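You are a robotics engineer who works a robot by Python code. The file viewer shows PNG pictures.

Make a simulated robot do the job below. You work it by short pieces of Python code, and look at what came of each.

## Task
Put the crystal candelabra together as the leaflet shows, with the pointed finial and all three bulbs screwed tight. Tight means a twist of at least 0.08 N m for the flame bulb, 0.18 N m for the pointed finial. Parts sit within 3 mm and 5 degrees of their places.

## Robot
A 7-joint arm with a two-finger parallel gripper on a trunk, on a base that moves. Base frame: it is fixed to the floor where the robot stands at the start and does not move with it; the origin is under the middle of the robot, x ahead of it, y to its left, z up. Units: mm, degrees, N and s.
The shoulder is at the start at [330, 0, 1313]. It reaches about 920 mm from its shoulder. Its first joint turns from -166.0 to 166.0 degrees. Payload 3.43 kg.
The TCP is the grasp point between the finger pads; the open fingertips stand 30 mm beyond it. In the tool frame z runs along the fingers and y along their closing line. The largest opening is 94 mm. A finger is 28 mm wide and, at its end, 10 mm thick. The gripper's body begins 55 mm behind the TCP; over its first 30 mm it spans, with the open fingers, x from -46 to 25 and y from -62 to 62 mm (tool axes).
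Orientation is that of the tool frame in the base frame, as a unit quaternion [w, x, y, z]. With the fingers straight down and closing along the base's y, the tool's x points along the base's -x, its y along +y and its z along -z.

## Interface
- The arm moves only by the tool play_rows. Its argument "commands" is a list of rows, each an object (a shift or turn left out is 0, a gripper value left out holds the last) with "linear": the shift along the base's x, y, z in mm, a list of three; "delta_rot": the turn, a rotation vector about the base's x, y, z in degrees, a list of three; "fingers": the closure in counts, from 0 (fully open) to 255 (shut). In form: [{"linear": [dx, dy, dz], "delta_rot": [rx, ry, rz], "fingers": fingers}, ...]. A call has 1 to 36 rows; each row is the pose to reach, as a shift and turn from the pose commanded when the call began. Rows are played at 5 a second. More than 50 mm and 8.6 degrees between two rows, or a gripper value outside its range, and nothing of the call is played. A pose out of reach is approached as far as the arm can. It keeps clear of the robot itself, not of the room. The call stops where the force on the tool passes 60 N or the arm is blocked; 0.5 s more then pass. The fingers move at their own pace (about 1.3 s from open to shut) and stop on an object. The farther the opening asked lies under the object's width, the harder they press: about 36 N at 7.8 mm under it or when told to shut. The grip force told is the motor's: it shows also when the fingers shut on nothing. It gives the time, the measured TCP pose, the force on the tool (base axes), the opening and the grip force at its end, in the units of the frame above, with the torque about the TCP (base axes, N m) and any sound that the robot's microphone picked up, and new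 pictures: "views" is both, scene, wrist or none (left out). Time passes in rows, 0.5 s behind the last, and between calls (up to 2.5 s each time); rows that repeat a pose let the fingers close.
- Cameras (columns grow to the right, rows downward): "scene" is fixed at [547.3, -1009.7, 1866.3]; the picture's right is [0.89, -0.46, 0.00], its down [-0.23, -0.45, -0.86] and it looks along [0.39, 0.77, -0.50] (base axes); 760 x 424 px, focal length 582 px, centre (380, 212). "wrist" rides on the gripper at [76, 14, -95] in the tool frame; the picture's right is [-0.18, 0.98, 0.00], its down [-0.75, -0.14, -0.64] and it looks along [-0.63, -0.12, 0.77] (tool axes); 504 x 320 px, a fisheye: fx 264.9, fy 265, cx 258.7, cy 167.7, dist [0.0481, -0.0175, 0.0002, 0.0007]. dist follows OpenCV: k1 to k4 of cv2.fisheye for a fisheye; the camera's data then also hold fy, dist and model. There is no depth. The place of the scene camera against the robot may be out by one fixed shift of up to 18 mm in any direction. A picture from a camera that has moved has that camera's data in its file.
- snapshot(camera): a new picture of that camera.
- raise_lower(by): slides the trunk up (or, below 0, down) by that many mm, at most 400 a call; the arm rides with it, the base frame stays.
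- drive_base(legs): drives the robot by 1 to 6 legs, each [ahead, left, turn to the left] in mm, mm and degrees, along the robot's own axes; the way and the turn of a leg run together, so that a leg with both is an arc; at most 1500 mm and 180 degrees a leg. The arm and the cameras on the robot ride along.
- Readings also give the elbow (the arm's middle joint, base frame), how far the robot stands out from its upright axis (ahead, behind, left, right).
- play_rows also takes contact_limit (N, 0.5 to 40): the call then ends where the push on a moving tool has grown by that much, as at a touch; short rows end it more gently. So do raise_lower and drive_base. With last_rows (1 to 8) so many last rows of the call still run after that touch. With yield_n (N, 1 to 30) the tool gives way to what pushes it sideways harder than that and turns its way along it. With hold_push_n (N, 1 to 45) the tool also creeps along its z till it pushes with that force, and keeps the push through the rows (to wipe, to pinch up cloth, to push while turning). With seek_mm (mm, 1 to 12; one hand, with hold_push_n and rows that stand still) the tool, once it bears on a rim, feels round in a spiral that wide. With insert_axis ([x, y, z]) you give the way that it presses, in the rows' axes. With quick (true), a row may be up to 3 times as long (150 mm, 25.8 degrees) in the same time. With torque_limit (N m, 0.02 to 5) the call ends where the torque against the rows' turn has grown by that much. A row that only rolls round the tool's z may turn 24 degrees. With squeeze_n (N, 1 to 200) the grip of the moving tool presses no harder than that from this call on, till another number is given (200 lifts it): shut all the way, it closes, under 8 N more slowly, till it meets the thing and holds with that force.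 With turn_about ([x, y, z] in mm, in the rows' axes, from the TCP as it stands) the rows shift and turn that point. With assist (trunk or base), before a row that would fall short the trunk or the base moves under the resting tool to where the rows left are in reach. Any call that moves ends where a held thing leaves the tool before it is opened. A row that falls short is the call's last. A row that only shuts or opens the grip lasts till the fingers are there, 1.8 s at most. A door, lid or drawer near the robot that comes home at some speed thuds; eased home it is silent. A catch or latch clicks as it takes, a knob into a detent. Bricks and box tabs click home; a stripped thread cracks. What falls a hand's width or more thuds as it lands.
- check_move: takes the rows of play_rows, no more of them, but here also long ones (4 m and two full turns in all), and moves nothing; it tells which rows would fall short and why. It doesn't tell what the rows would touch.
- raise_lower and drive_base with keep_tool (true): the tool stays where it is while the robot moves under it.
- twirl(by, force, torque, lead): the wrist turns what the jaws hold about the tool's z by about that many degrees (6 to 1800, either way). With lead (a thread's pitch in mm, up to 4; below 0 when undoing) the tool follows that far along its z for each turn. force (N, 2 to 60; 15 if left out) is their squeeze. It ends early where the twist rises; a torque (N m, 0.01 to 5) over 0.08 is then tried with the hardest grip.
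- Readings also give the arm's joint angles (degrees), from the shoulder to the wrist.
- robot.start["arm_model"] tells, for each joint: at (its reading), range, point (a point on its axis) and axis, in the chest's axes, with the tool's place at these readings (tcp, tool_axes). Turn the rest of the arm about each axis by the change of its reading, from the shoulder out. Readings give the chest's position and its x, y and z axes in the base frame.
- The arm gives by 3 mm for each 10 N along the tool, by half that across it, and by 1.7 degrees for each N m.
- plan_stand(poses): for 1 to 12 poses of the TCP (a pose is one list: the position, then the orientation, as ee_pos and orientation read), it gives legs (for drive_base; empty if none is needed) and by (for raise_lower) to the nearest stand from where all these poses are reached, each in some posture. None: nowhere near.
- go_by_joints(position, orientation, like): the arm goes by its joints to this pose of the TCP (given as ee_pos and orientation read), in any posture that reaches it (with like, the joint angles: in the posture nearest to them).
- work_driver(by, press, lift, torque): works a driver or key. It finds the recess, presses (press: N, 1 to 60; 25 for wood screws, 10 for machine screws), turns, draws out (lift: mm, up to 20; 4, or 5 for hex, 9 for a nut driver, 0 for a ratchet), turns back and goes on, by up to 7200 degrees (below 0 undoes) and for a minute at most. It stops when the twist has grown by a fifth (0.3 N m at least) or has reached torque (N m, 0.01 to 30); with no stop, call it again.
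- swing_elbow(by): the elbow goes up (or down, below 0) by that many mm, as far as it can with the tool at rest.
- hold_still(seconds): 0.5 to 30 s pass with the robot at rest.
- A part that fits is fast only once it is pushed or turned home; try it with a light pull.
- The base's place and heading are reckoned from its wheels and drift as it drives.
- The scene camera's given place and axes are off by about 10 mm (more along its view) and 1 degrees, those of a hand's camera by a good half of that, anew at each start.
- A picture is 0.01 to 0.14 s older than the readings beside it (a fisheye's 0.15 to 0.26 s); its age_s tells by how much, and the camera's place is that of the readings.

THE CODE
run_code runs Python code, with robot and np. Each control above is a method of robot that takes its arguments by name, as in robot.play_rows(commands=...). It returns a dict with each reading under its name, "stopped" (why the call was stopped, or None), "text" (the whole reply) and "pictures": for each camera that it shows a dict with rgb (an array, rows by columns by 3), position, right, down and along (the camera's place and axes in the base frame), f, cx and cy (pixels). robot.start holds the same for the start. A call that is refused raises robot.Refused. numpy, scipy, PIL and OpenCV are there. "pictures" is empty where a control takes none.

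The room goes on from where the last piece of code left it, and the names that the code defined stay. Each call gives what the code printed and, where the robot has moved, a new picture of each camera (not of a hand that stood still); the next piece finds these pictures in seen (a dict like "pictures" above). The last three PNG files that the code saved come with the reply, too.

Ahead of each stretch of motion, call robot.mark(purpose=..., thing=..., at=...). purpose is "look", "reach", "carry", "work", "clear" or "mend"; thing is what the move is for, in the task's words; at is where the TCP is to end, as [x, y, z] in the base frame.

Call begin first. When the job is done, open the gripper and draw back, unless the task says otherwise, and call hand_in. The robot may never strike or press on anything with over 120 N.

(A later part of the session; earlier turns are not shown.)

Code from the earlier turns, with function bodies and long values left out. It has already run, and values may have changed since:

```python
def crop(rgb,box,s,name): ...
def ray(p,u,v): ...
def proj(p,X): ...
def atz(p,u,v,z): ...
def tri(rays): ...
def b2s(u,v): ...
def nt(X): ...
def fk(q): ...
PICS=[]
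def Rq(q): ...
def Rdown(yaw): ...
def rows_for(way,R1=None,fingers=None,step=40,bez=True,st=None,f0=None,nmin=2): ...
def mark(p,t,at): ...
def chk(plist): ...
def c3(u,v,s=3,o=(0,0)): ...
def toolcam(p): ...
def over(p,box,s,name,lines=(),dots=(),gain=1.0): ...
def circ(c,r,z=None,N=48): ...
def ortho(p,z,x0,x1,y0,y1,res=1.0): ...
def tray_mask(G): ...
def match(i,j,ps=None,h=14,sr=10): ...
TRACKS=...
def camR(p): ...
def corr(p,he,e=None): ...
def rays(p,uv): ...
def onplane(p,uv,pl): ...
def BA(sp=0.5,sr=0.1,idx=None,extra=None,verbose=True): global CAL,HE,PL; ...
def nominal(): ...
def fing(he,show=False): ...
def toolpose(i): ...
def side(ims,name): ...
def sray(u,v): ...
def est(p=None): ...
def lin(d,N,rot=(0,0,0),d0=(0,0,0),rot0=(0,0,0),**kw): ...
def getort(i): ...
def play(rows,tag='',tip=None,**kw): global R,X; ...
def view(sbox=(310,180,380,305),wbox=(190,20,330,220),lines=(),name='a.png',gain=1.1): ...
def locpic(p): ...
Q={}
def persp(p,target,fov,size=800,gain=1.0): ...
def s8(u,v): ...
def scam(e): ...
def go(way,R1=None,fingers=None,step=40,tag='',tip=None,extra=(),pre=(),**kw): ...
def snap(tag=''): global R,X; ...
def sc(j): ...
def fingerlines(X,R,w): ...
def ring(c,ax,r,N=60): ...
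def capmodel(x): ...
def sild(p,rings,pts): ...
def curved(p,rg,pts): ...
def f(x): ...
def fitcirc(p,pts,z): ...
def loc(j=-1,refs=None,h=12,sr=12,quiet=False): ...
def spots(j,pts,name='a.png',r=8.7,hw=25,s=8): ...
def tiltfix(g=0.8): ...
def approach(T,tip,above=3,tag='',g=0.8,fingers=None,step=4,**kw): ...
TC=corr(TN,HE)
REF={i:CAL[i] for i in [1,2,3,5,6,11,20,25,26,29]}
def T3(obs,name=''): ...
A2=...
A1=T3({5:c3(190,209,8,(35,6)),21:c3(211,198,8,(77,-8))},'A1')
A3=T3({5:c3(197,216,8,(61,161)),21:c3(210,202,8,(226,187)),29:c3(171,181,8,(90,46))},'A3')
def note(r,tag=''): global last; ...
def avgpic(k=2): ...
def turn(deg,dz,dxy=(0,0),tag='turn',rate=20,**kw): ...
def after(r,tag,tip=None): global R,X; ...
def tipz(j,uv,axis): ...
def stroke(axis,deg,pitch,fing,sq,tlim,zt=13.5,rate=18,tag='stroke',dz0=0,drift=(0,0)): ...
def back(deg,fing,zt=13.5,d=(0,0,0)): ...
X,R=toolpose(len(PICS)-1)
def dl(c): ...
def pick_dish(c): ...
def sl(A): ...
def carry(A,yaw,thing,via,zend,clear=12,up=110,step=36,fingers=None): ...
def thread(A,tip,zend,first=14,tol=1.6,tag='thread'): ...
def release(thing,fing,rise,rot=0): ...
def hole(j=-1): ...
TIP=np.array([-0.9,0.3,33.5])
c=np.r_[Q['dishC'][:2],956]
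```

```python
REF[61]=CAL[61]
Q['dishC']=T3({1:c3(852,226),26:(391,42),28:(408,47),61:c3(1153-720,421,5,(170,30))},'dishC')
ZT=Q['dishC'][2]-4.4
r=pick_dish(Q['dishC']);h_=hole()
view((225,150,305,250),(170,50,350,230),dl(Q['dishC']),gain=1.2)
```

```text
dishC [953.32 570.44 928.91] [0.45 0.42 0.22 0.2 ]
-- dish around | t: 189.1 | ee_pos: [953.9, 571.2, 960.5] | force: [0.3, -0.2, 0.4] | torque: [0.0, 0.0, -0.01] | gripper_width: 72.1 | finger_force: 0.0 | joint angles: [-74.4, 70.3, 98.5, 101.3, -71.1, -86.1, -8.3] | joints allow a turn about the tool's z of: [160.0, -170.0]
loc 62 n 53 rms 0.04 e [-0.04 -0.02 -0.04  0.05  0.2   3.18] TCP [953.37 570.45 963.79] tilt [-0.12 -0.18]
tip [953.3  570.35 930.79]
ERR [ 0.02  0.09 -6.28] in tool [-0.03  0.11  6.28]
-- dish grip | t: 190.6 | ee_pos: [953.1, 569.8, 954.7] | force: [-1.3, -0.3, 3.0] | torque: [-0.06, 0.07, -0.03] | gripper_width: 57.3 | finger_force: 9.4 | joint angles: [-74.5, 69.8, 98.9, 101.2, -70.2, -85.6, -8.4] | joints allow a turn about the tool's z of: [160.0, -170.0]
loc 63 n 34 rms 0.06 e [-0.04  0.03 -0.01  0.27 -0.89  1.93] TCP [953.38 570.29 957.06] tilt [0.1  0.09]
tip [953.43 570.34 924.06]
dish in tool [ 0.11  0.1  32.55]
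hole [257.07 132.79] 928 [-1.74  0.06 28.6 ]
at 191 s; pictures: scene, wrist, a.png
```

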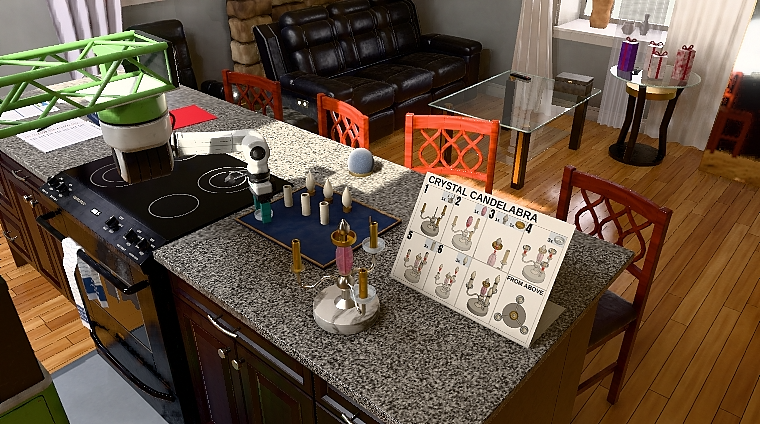

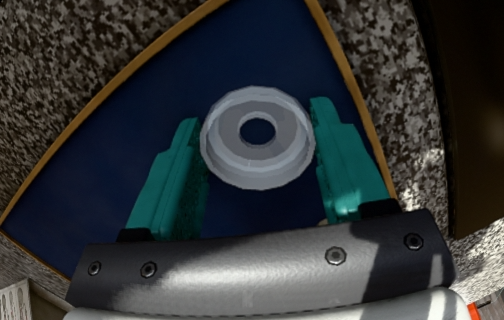

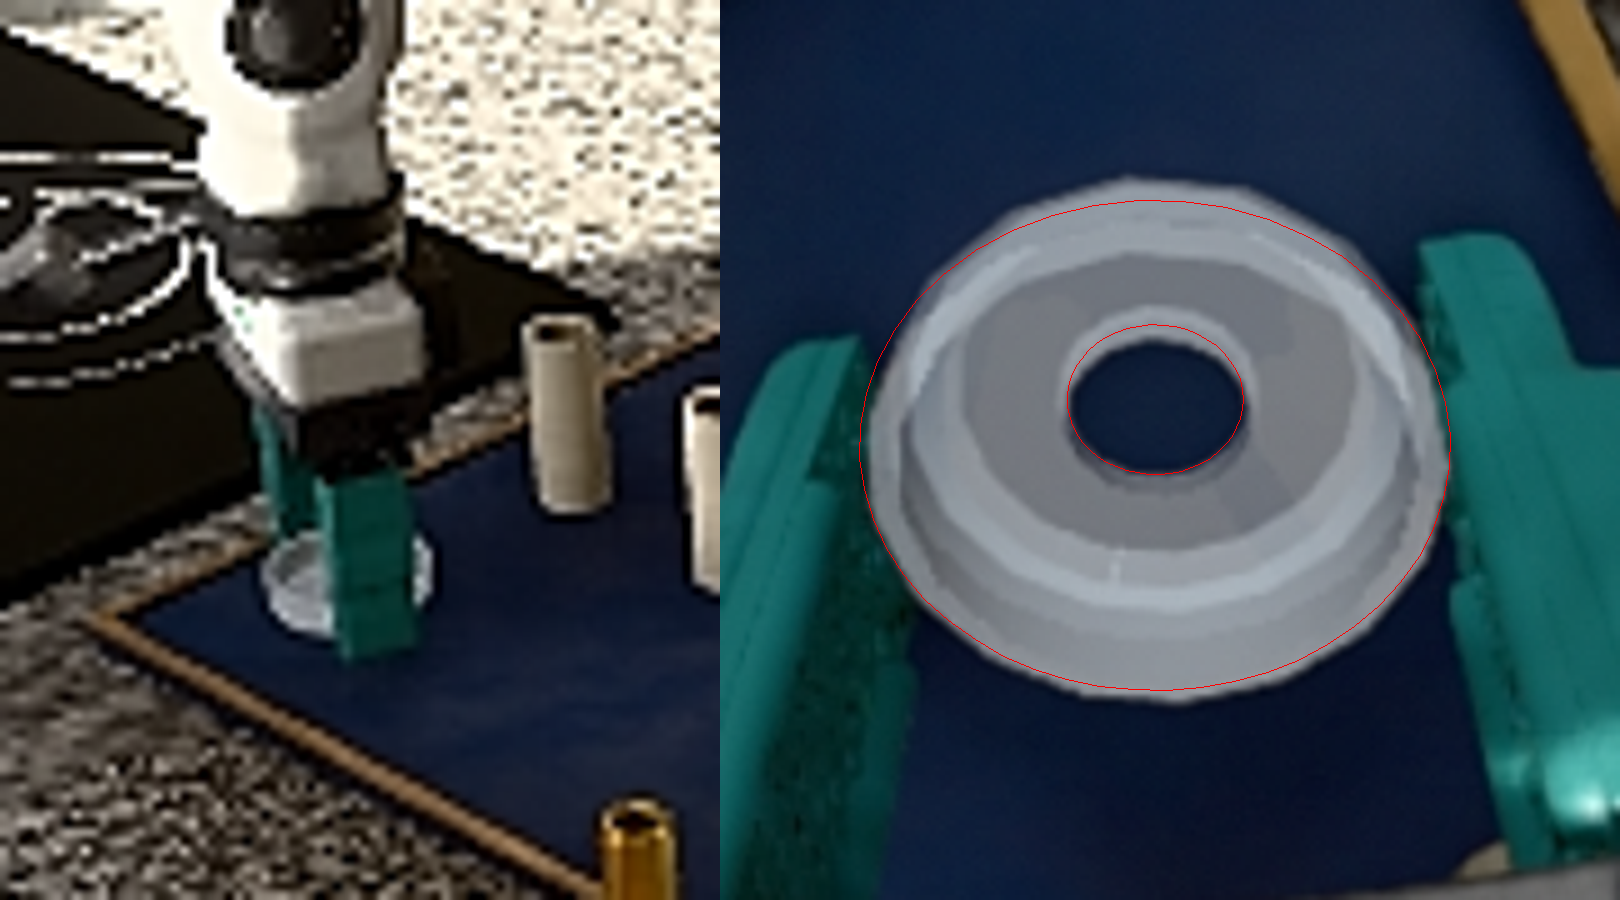

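```python
TIP=np.array([-0.4,0.15,32.3])
r=carry(A1,20,'glass dish',[(975,330,1195)],1078,fingers=116,up=120)
view((260,195,340,305),(170,20,350,200),sl(A1),gain=1.1)
```

```text
-- glass dish above | t: 195.6 | ee_pos: [901.2, 96.7, 1162.3] | force: [-0.6, 0.6, 0.1] | torque: [0.03, 0.02, 0.0] | gripper_width: 57.2 | finger_force: 9.3 | joint angles: [-5.4, 96.0, 84.7, 124.0, -97.7, -88.6, -117.8] | joints allow a turn about the tool's z of: [290.0, -50.0]
loc 64 n 2037 rms 0.17 e [-0.02 -0.03 -0.03  0.83  0.15 -0.2 ] TCP [ 903.     97.37 1162.08] tilt [ 0.21 -0.6 ]
tip [ 903.45   97.3  1129.78]
target err [ 0.05 -1.41 -2.63]
at 196 s; pictures: scene, wrist, a.png
```

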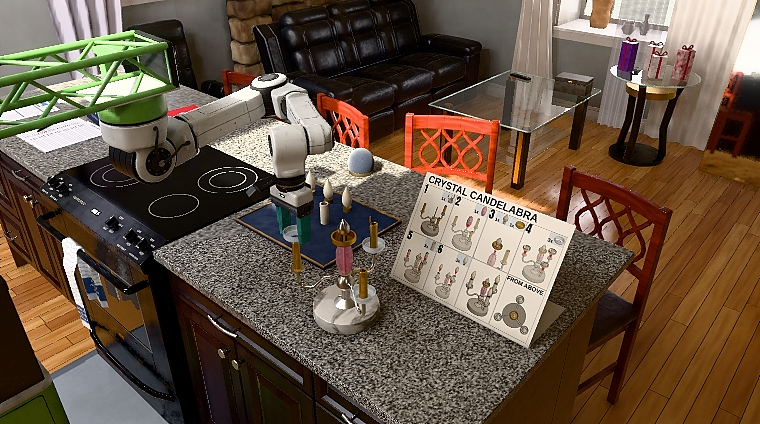

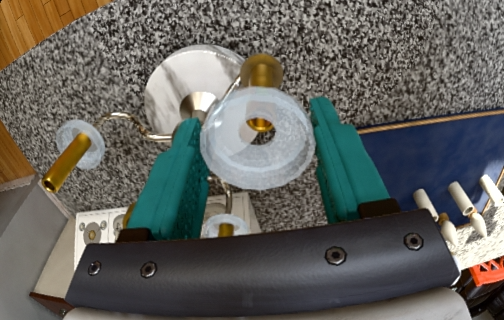

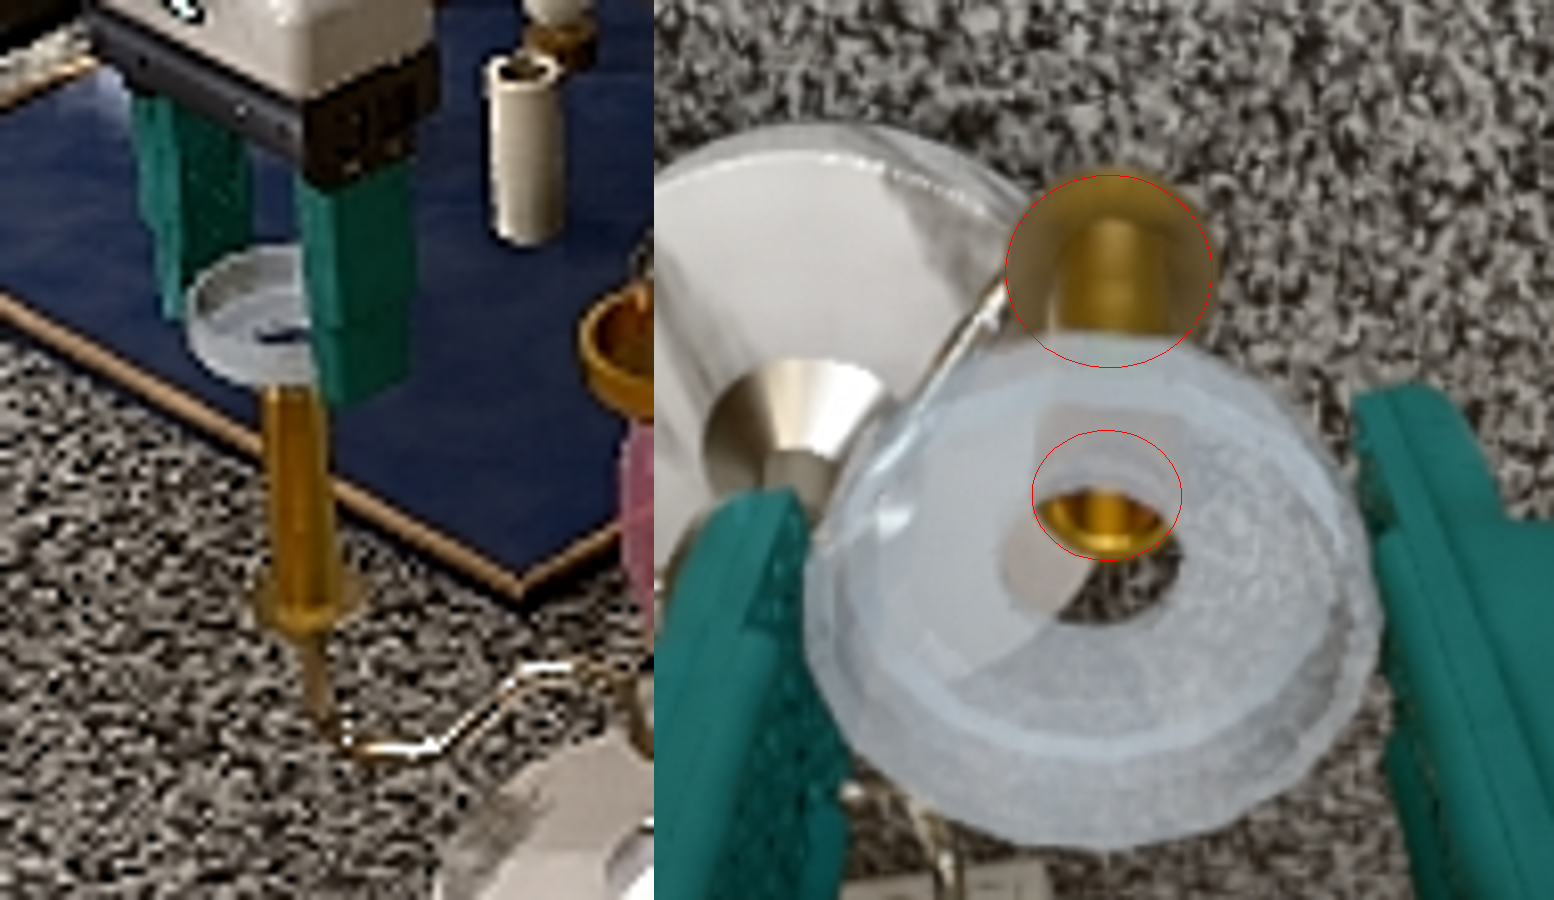

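```python
A1=A1+[-0.3,0.2,0]
r=thread(A1,TIP,1046.5,tag='dish')
view((260,195,340,305),(170,40,350,240),sl(A1),gain=1.1)
if r and not r['stopped']:
    r=release('glass dish',55,95)
    view((260,195,340,305),(170,20,350,200),sl(A1),name='b.png')
```

```text
-- dish near | t: 197.2 | ee_pos: [902.7, 99.7, 1157.1] | force: [0.0, -1.2, 0.1] | torque: [-0.03, -0.02, -0.01] | gripper_width: 57.2 | finger_force: 8.8 | joint angles: [-5.8, 95.5, 85.3, 124.2, -97.3, -88.6, -117.6] | joints allow a turn about the tool's z of: [290.0, -50.0]
loc 65 n 2035 rms 0.17 e [-0.01 -0.04 -0.06 -0.74  0.1   0.76] TCP [ 902.46  100.07 1157.18] tilt [-0.02 -0.35]
tip [ 902.77  100.15 1124.88]
ERR [ 0.21 -0.89 -4.48] in tool [ 0.1  -0.89  4.48]
-- dish on | t: 199.1 | ee_pos: [903.7, 99.2, 1138.1] | force: [0.0, -0.2, -0.2] | torque: [0.01, 0.0, 0.01] | gripper_width: 57.2 | finger_force: 9.0 | joint angles: [-5.4, 94.0, 87.6, 124.4, -94.8, -87.5, -117.9] | joints allow a turn about the tool's z of: [290.0, -50.0]
loc 66 n 1971 rms 0.18 e [-0.06 -0.1  -0.11  0.39  0.81  2.3 ] TCP [ 902.91   99.64 1138.66] tilt [-0.06 -0.36]
tip [ 903.21   99.71 1106.35]
-- dish down | t: 201.9 | ee_pos: [902.4, 99.3, 1077.1] | force: [-0.2, -0.6, 0.4] | torque: [-0.04, 0.01, 0.01] | gripper_width: 57.2 | finger_force: 9.1 | joint angles: [-4.8, 89.8, 95.5, 124.2, -86.9, -83.3, -118.4] | joints allow a turn about the tool's z of: [290.0, -50.0]
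loc 67 n 1513 rms 0.16 e [-0.03 -0.12 -0.07  0.27  0.4   3.32] TCP [ 902.8    99.74 1080.79] tilt [-0.12 -0.4 ]
tip [ 903.06   99.79 1048.49]
-- glass dish clear | t: 203.9 | ee_pos: [903.4, 98.0, 1172.6] | force: [0.5, -0.1, 0.4] | torque: [-0.01, 0.02, -0.01] | gripper_width: 73.1 | finger_force: 0.1 | joint angles: [-5.5, 96.6, 83.5, 123.4, -99.4, -89.8, -117.2] | joints allow a turn about the tool's z of: [290.0, -50.0]
loc 68 n 2632 rms 0.18 e [-0.17 -0.06  0.05  0.55  1.11 -0.24] TCP [ 903.56   98.96 1173.27] tilt [-0.13 -0.18]
at 204 s; pictures: scene, wrist, a.png, b.png
```

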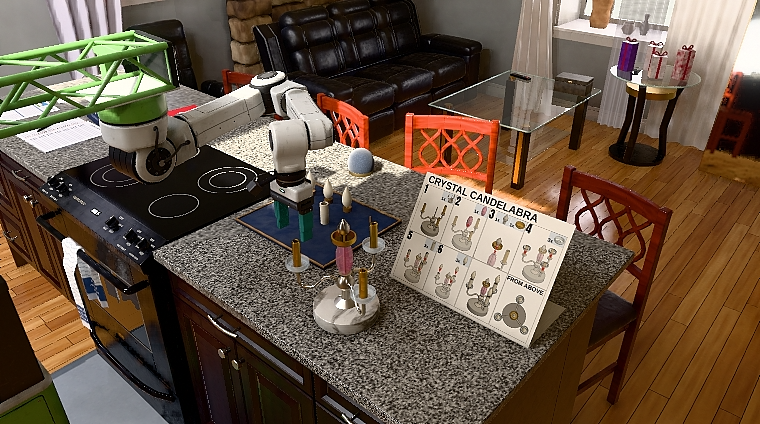

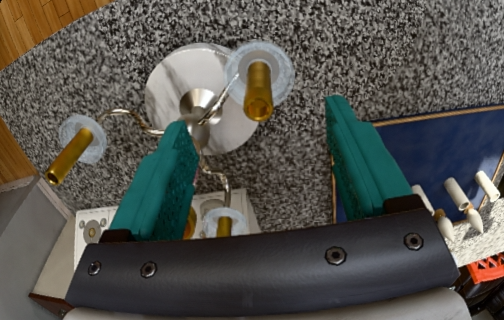

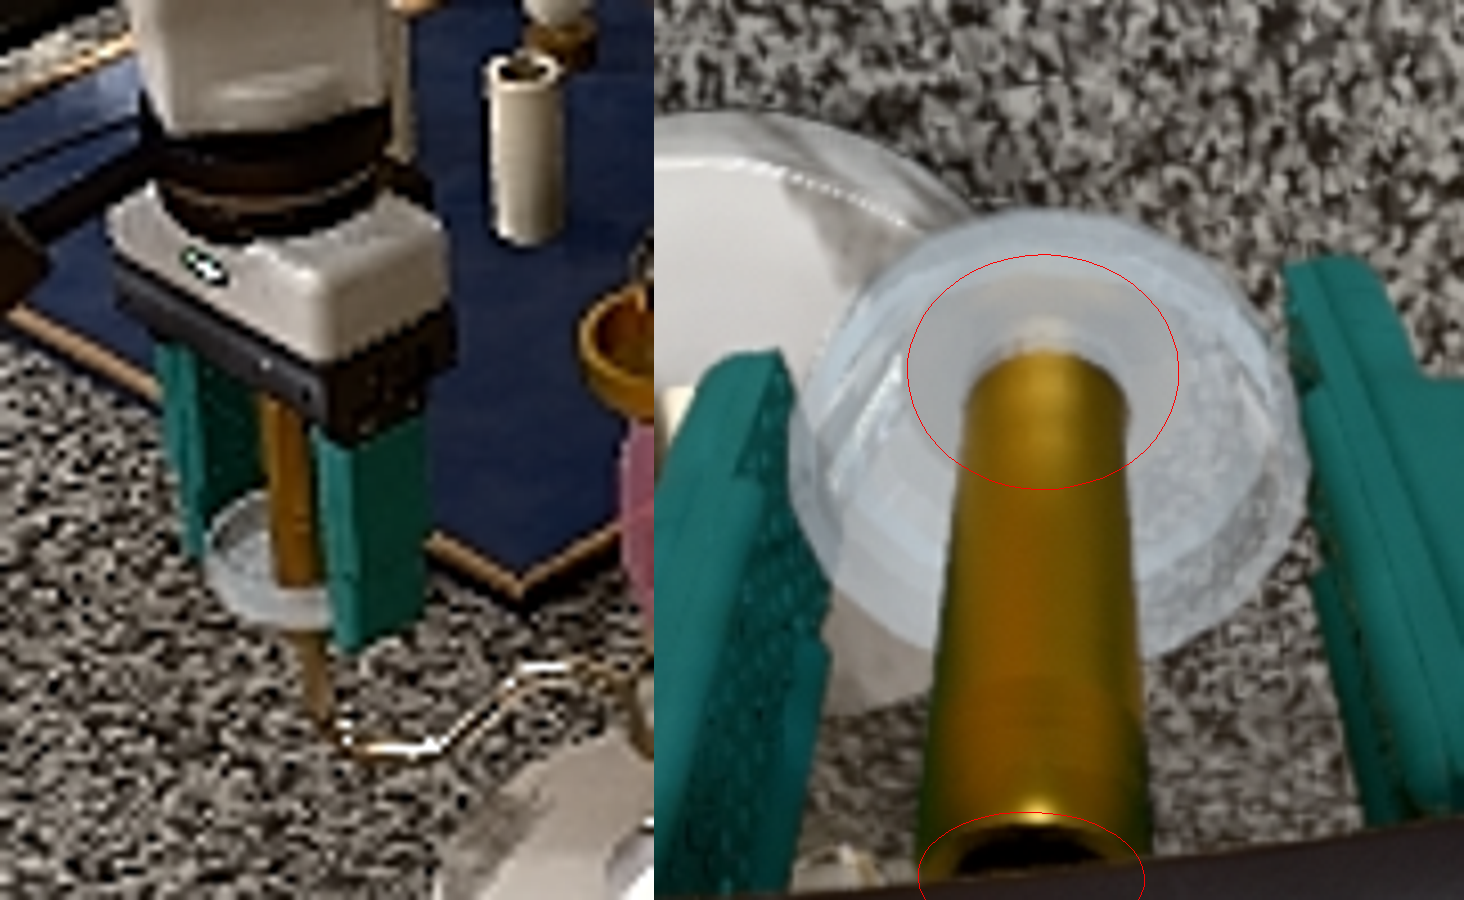

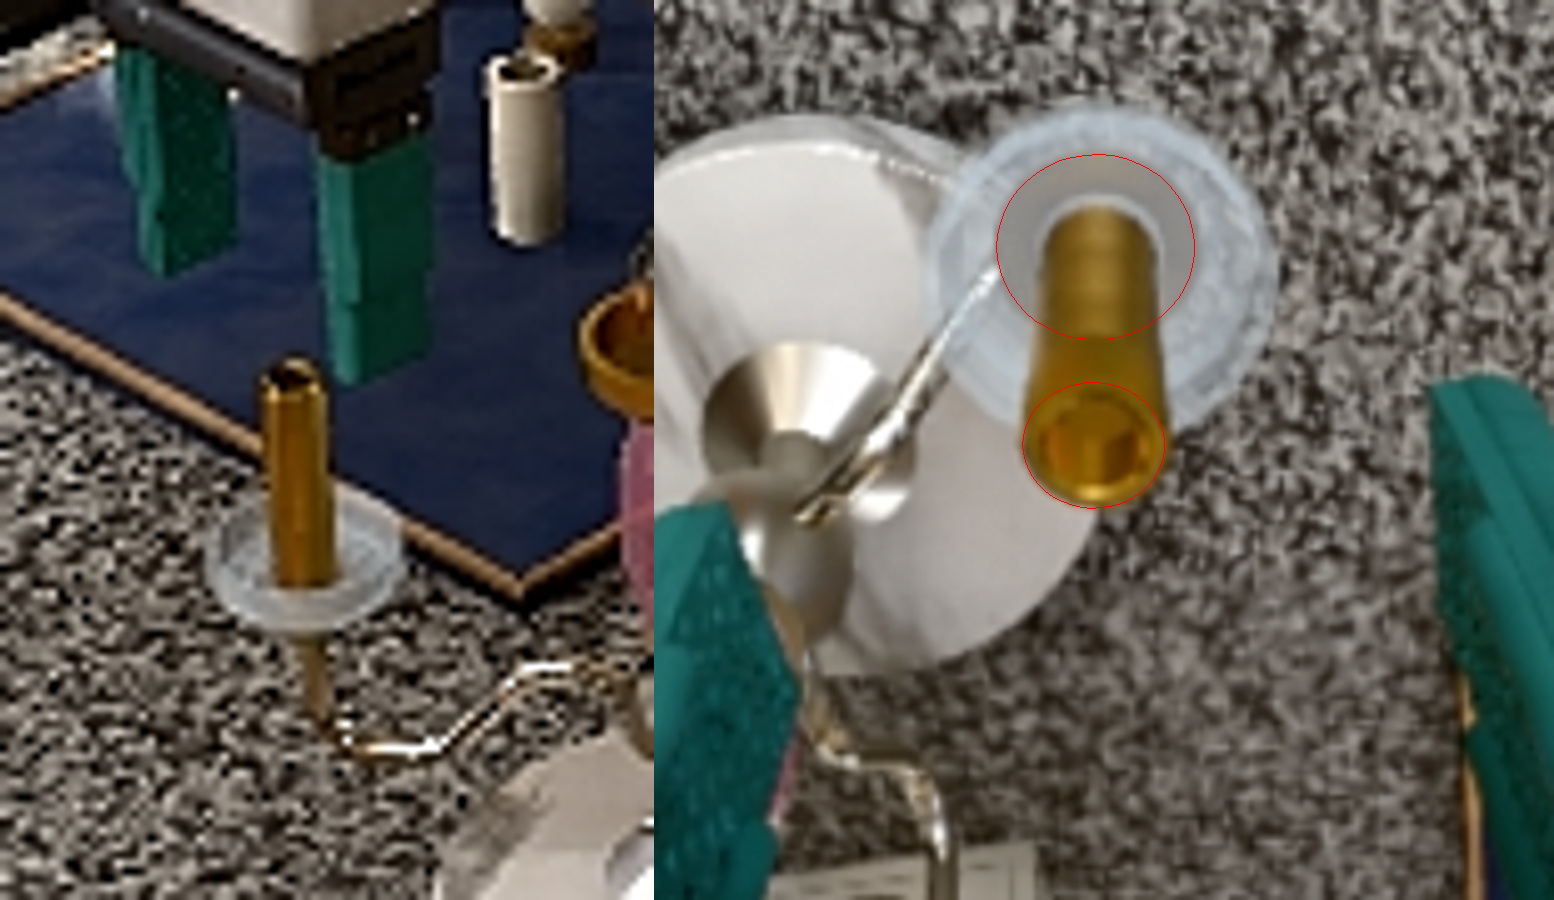

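```python
for k in ('s1','s2','s3','b3'): Q[k]=T3(TRACKS[k],k)
Q['s3']=T3({**TRACKS['s3'],46:(476.5,161.5),20:(473.5,152.5)},'s3')
def svl(c): return [circ(c,13),circ(c,9.5),circ(c,13,c[2]-70)]
c=Q['s3']
mark('reach','candle sleeve',c-[0,0,15])
r=go([X+[10,60,15],c+[-20,-40,160],c+[0,0,75],c+[0,0,7]],Rdown(21),fingers=90,step=42,tag='s3 around')
view((285,140,365,240),(170,30,350,210),svl(c))
```

```text
s1 [1050.91  611.81  992.63] [0.2 0.2]
s2 [1082.92  533.17  991.8 ] [0.03 0.03]
s3 [1113.62  454.16  992.83] [0.26 0.26]
b3 [1206.68  491.1  1012.35] [0.06 0.06]
s3 [1105.04  476.25  994.39] [19.82 23.1  22.36 60.57]
-- s3 around | t: 207.8 | ee_pos: [1106.2, 476.1, 1019.4] | force: [-4.1, -0.8, 40.9] | torque: [-1.3, -0.16, -0.12] | gripper_width: 61.2 | finger_force: 0.0 | joint angles: [-46.5, 76.4, 91.1, 85.4, -80.0, -86.3, -39.0] | joints allow a turn about the tool's z of: [220.0, -140.0]
loc 69 n 263 rms 0.10 e [ 0.72  0.28  0.21 -0.52 -1.76  2.9 ] TCP [1105.38  475.93 1021.83] tilt [ 0.51 -1.23]
target err [ 0.34 -0.32 20.44]
at 208 s; pictures: scene, wrist, a.png
```

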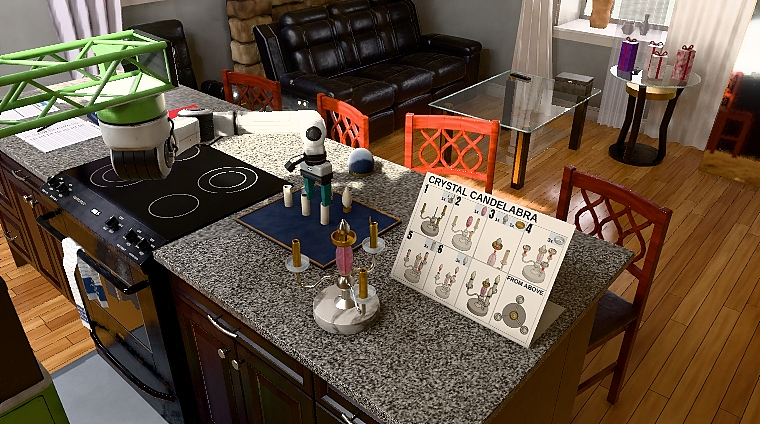

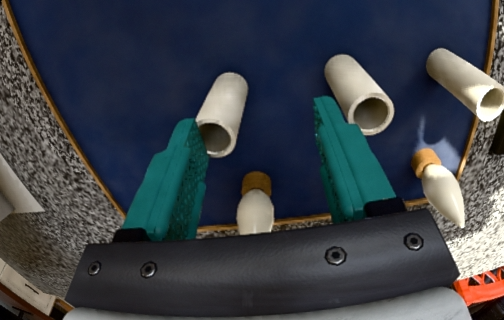

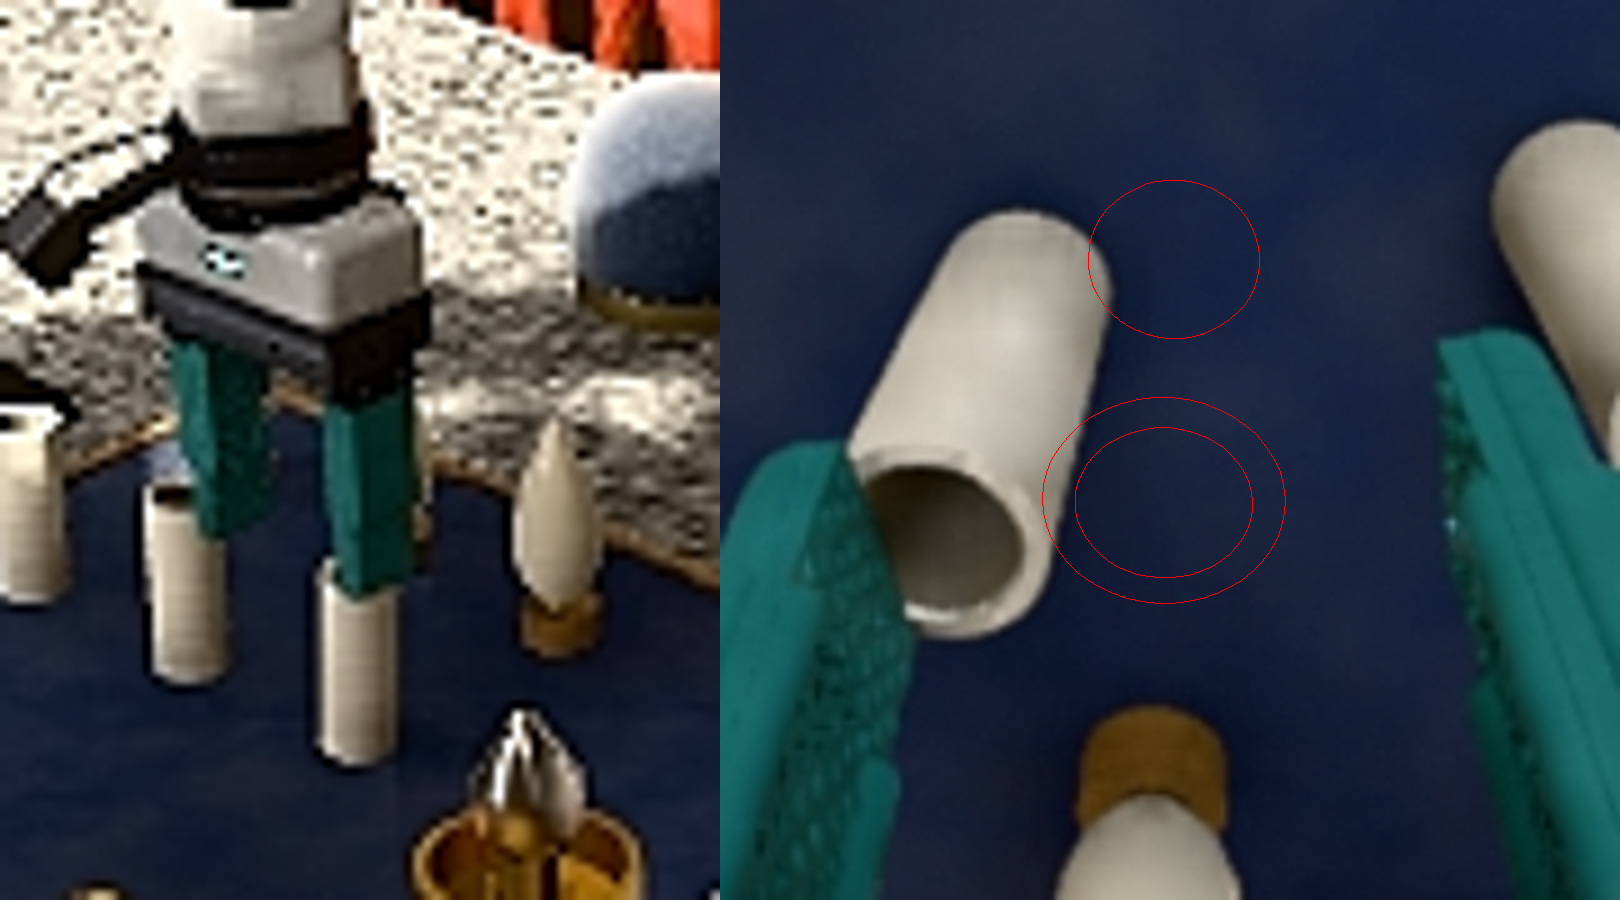

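```python
def T3(obs,name=''):
    Xp,e=tri([ray(CAL[i],*q) for i,q in obs.items()]);print(name,Xp,np.round(e,2));assert max(e)<1.5;return Xp
Q['s3']=T3(TRACKS['s3'],'s3');c=Q['s3']
mark('mend','candle sleeve',X+[0,0,13])
r=play(lin((0,0,34),7),'off sleeve')
view((285,140,365,240),(170,30,350,210),svl(c))
```

```text
s3 [1113.62  454.16  992.83] [0.26 0.26]
-- off sleeve | t: 210.2 | ee_pos: [1102.6, 476.3, 1035.4] | force: [0.3, 0.5, 0.0] | torque: [0.01, -0.02, -0.01] | gripper_width: 61.1 | finger_force: 0.1 | joint angles: [-46.1, 78.1, 90.2, 87.1, -79.8, -89.0, -41.4] | joints allow a turn about the tool's z of: [220.0, -130.0]
loc 70 n 399 rms 0.10 e [ 0.01 -0.06 -0.01  0.43  0.79  2.21] TCP [1103.67  477.22 1037.13] tilt [-0.2   0.23]
at 210 s; pictures: scene, wrist, a.png
```

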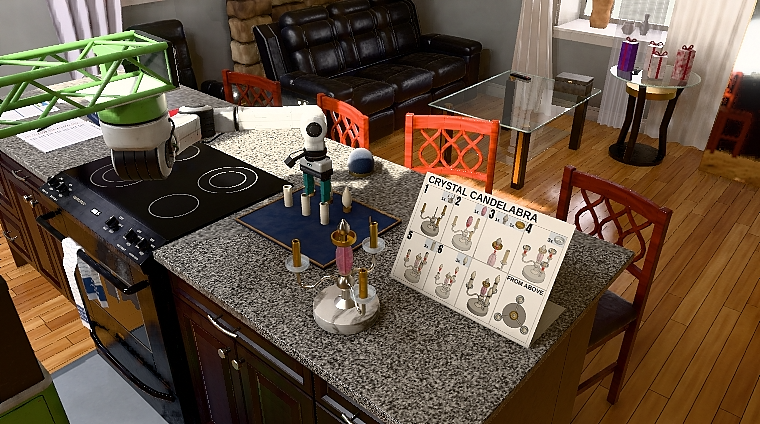

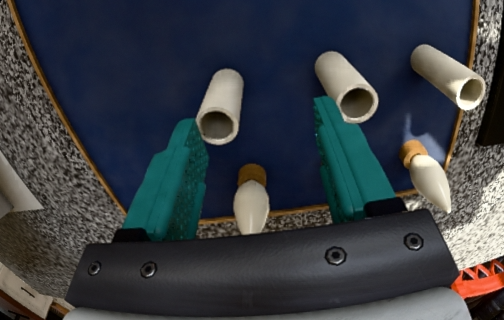

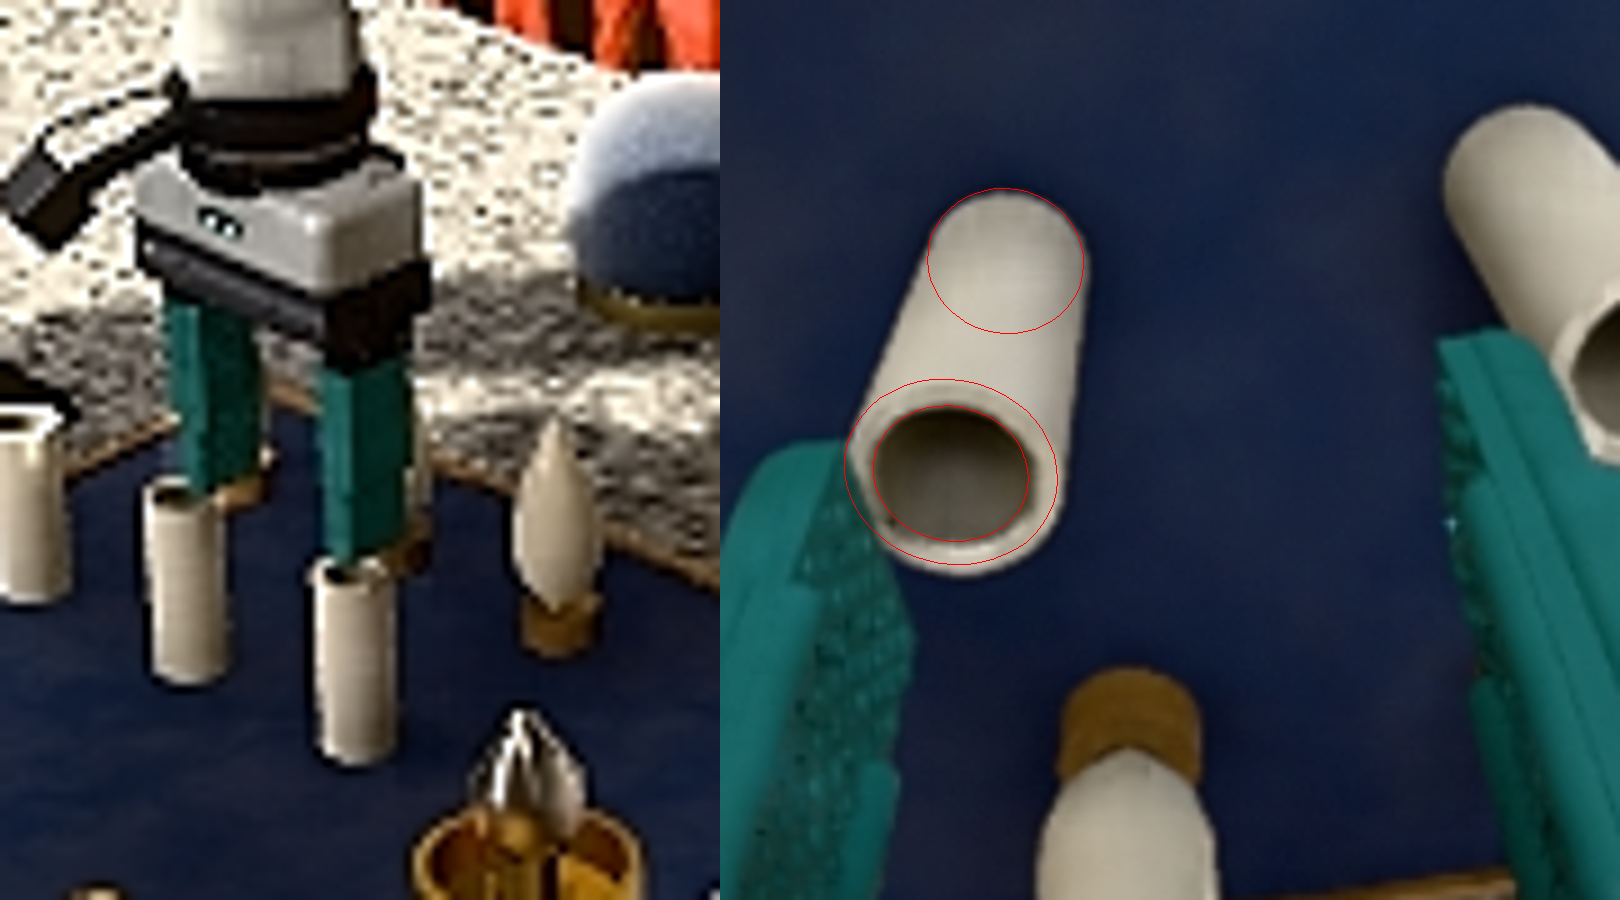

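```python
REF[70]=CAL[70]
c=Q['s3']+[0.2,0.5,0.2];Q['s3']=c
mark('reach','candle sleeve',c-[0,0,15])
r=go([c+[0,0,44],c+[0,0,25],c+[0,0,-8]],Rdown(21),fingers=110,step=14,tag='s3 around')
def grip(T,zt,pre,fing,sq,tag):
    err=T-(X+R.apply([0,0,zt]));print('ERR',err)
    if np.linalg.norm(err[:2])>2.2:
        r,err=approach(T,(0,0,zt),1.5,tag+' near',fingers=pre,step=5)
        if np.linalg.norm(err[:2])>2.5: return None
    rows=lin(err*[0.8,0.8,1],max(2,int(abs(err[2])/4)+1),tiltfix(0.5),fingers=pre);rows+=[dict(rows[-1],fingers=fing)]
    r=play(rows,tag+' grip',tip=(0,0,zt),squeeze_n=sq)
    print('in tool',R.inv().apply(T-X));return r
if np.linalg.norm(r['force'])<3: r=grip(c-[0,0,35],20,150,195,10,'sleeve')
view((285,140,365,240),(170,50,350,230),svl(c))
```

```text
-- s3 around | t: 212.1 | ee_pos: [1114.7, 455.6, 983.5] | force: [0.6, 0.5, -0.7] | torque: [-0.02, 0.02, -0.02] | gripper_width: 54.1 | finger_force: 0.1 | joint angles: [-42.9, 74.3, 93.4, 84.0, -76.5, -84.8, -42.0] | joints allow a turn about the tool's z of: [220.0, -140.0]
loc 71 n 78 rms 0.08 e [-0.03  0.07  0.06 -0.43 -0.67  1.23] TCP [1113.89  454.03  984.54] tilt [-0.09  0.02]
target err [ 0.06 -0.63 -0.49]
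ERR [-0.03  0.62 -6.51]
-- sleeve grip | t: 214.6 | ee_pos: [1115.5, 454.8, 976.6] | force: [-0.1, 0.1, 0.1] | torque: [-0.01, -0.01, -0.05] | gripper_width: 26.0 | finger_force: 6.8 | joint angles: [-43.1, 73.7, 93.6, 84.0, -75.7, -84.1, -42.1] | joints allow a turn about the tool's z of: [220.0, -140.0]
loc 72 n 32 rms 0.08 e [-0.06  0.07  0.04 -0.81 -0.47  1.35] TCP [1114.33  454.18  978.47] tilt [0.37 0.01]
tip [1114.45  454.18  958.47]
in tool [ 0.42  0.67 20.43]
at 215 s; pictures: scene, wrist, a.png
```

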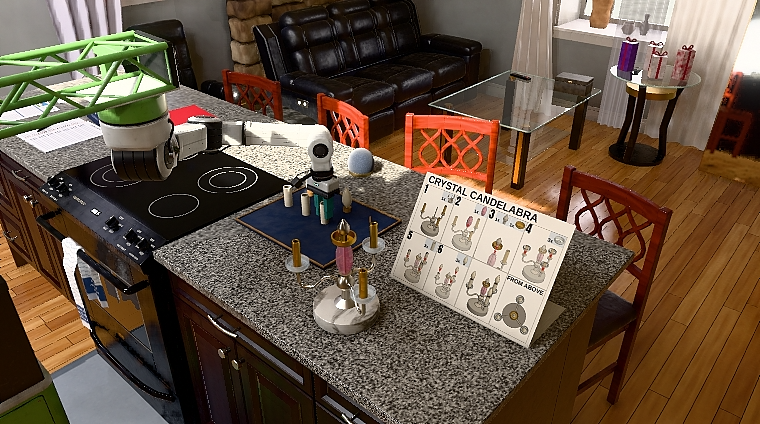

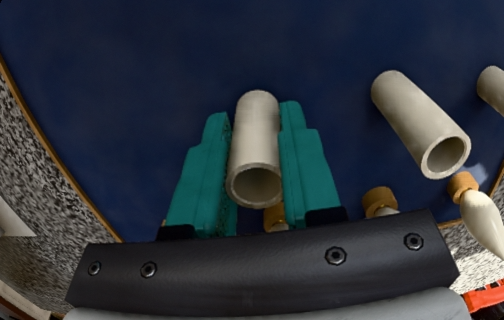

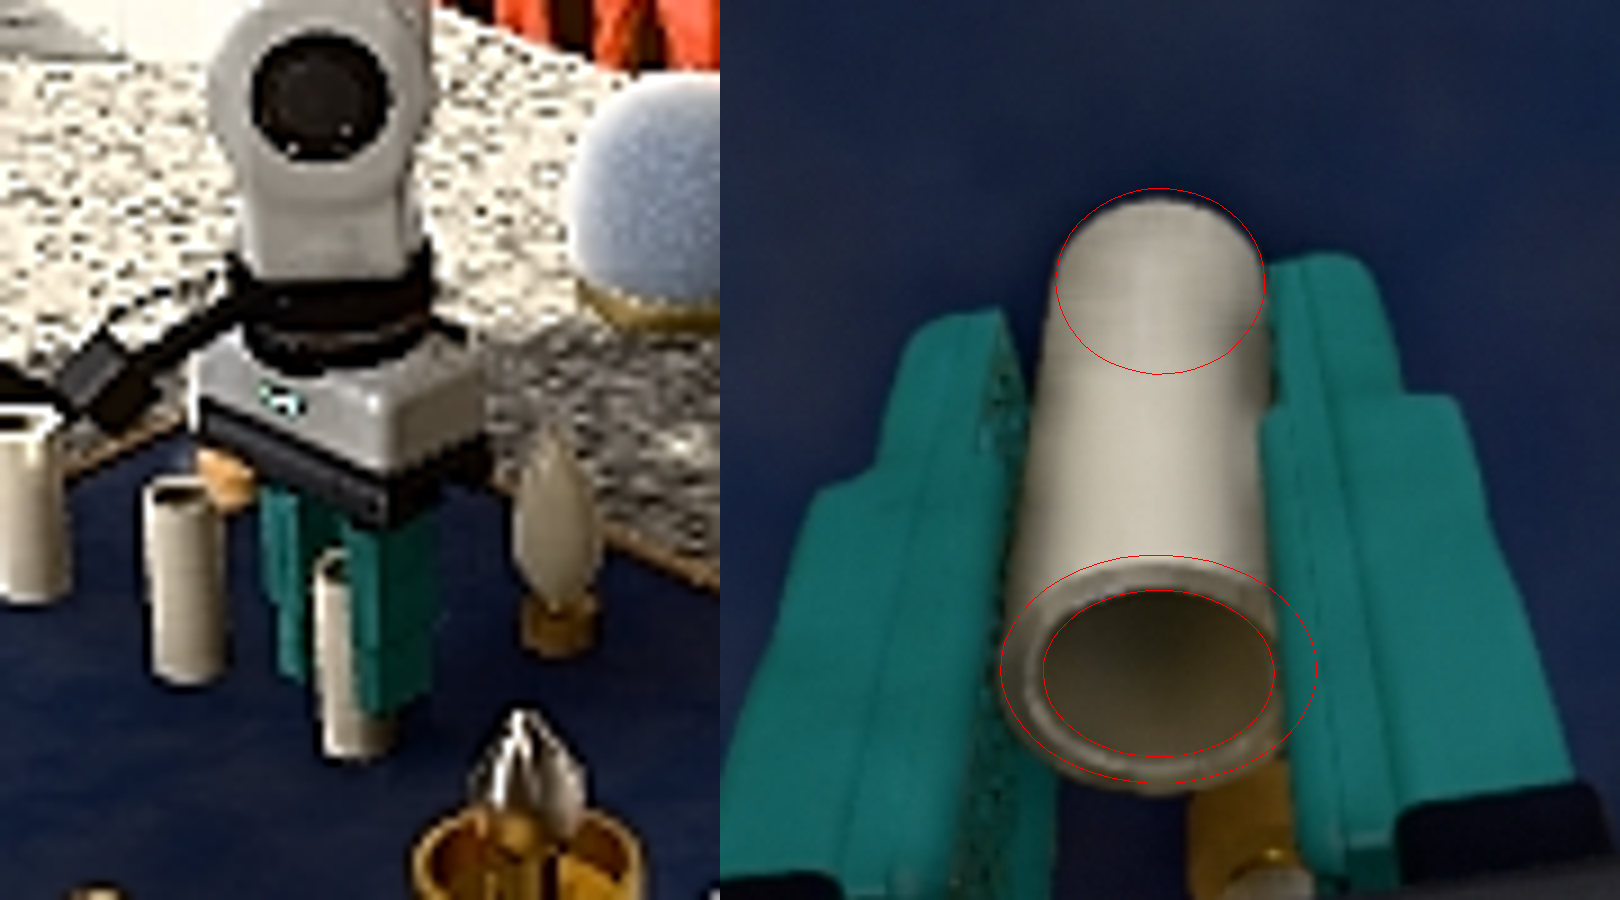

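```python
TIP=np.array([0.1,0.3,55.])
r=carry(A3,30,'candle sleeve',[(1110,280,1262),(1025,-60,1268)],1105,fingers=200,up=120)
def tview(L,name='b.png',box=(200,70,315,220)):
    over(dict(TC,rgb=PICS[-1]['rgb']),box,6,name,L)
view((325,205,405,325),(170,20,350,220),sl(A3)+[X+R.apply(l) for l in (circ(TIP,13),circ(TIP-[0,0,70],9.7))],gain=1.1)
```

```text
-- candle sleeve above | t: 221.1 | ee_pos: [992.3, -77.7, 1186.1] | force: [0.3, 1.1, -0.5] | torque: [0.0, -0.01, 0.01] | gripper_width: 26.0 | finger_force: 6.6 | joint angles: [21.0, 98.2, 86.9, 85.1, -98.5, -91.7, -115.4] | joints allow a turn about the tool's z of: [280.0, -60.0]
loc 73 n 1415 rms 0.15 e [-0.05 -0.18 -0.18  0.57 -1.   -1.69] TCP [ 992.45  -77.83 1184.54] tilt [ 0.02 -0.26]
tip [ 992.23  -77.87 1129.54]
target err [ 0.23  0.48 -2.29]
at 221 s; pictures: scene, wrist, a.png
```

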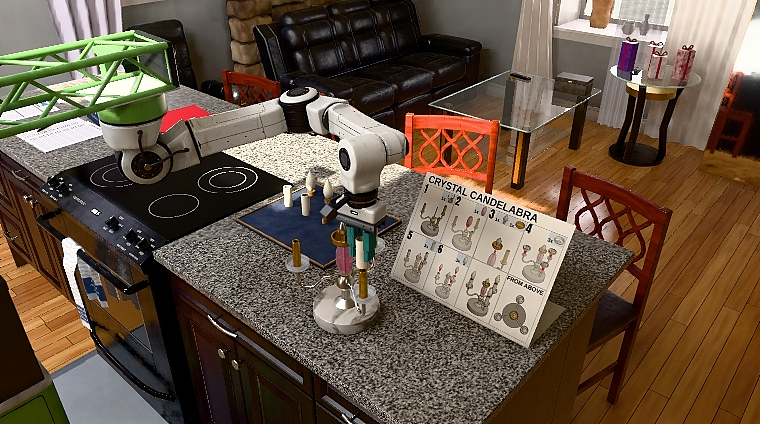

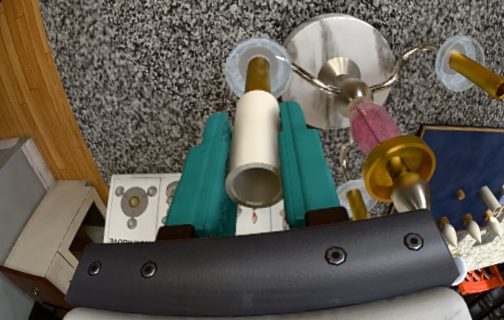

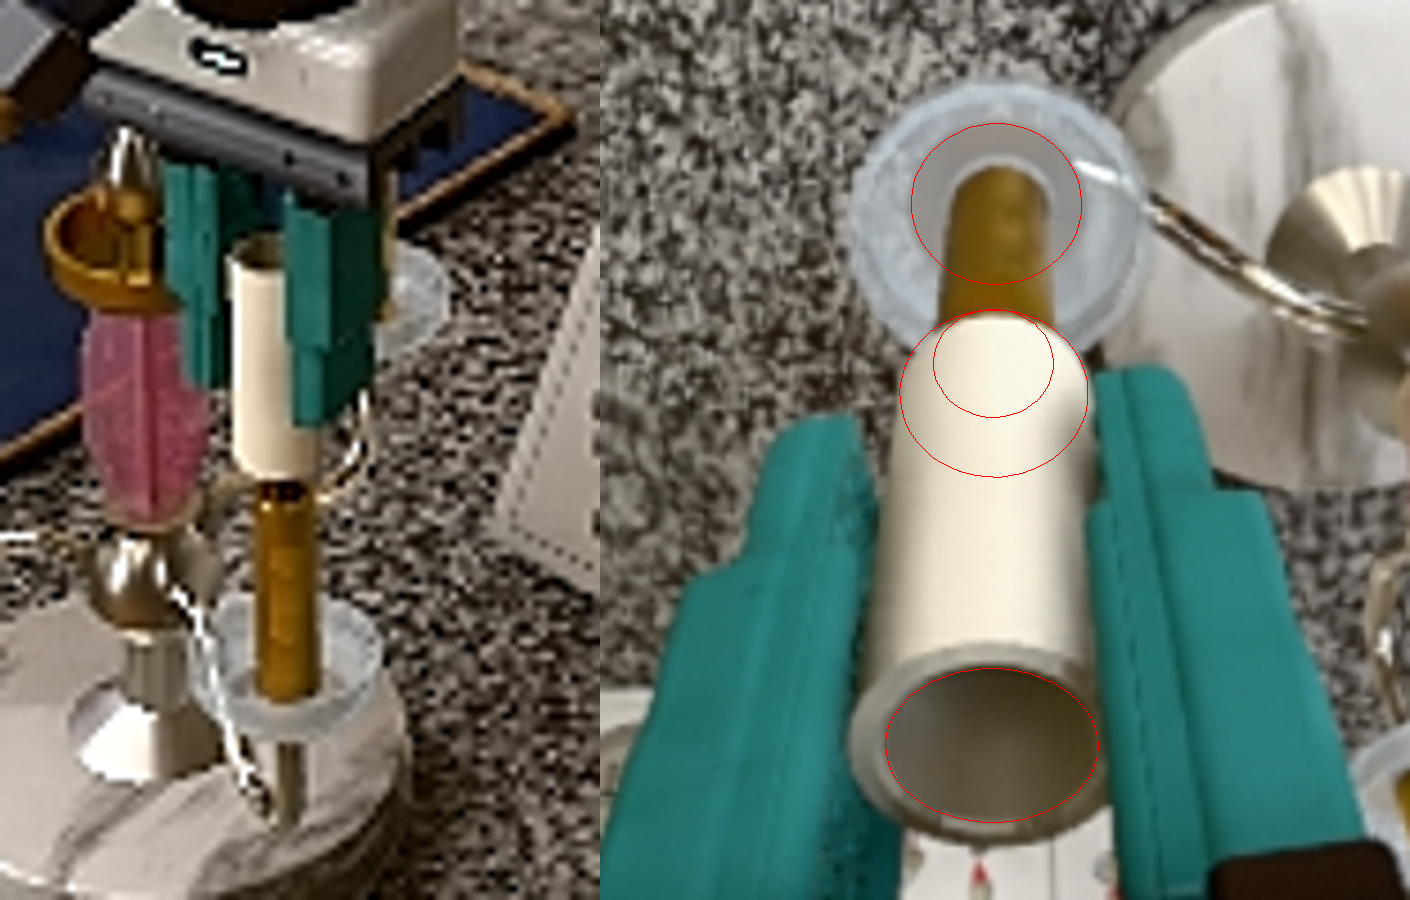

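```python
r=thread(A3,TIP,1052.5,tag='sleeve')
view((325,205,405,325),(170,40,350,240),sl(A3),gain=1.1)
```

```text
-- sleeve on | t: 223.1 | ee_pos: [992.0, -78.0, 1161.5] | force: [0.1, -0.8, -0.2] | torque: [0.0, -0.02, -0.02] | gripper_width: 26.0 | finger_force: 7.2 | joint angles: [21.0, 97.1, 89.4, 85.7, -97.6, -89.1, -115.6] | joints allow a turn about the tool's z of: [280.0, -60.0]
loc 74 n 1416 rms 0.15 e [-0.03 -0.17  0.    0.73  1.27  0.82] TCP [ 991.9   -77.28 1161.93] tilt [ 0.   -0.25]
tip [ 991.67  -77.31 1106.93]
-- sleeve down | t: 225.7 | ee_pos: [991.0, -78.9, 1107.9] | force: [0.2, 0.6, -0.3] | torque: [0.05, 0.03, 0.0] | gripper_width: 26.0 | finger_force: 7.1 | joint angles: [21.4, 92.3, 92.2, 85.9, -93.0, -85.9, -116.0] | joints allow a turn about the tool's z of: [280.0, -60.0]
loc 75 n 1266 rms 0.14 e [-0.04 -0.11  0.03 -1.65  0.74  1.3 ] TCP [ 991.85  -78.06 1109.35] tilt [-0.04 -0.28]
tip [ 991.58  -78.12 1054.35]
at 226 s; pictures: scene, wrist, a.png
```

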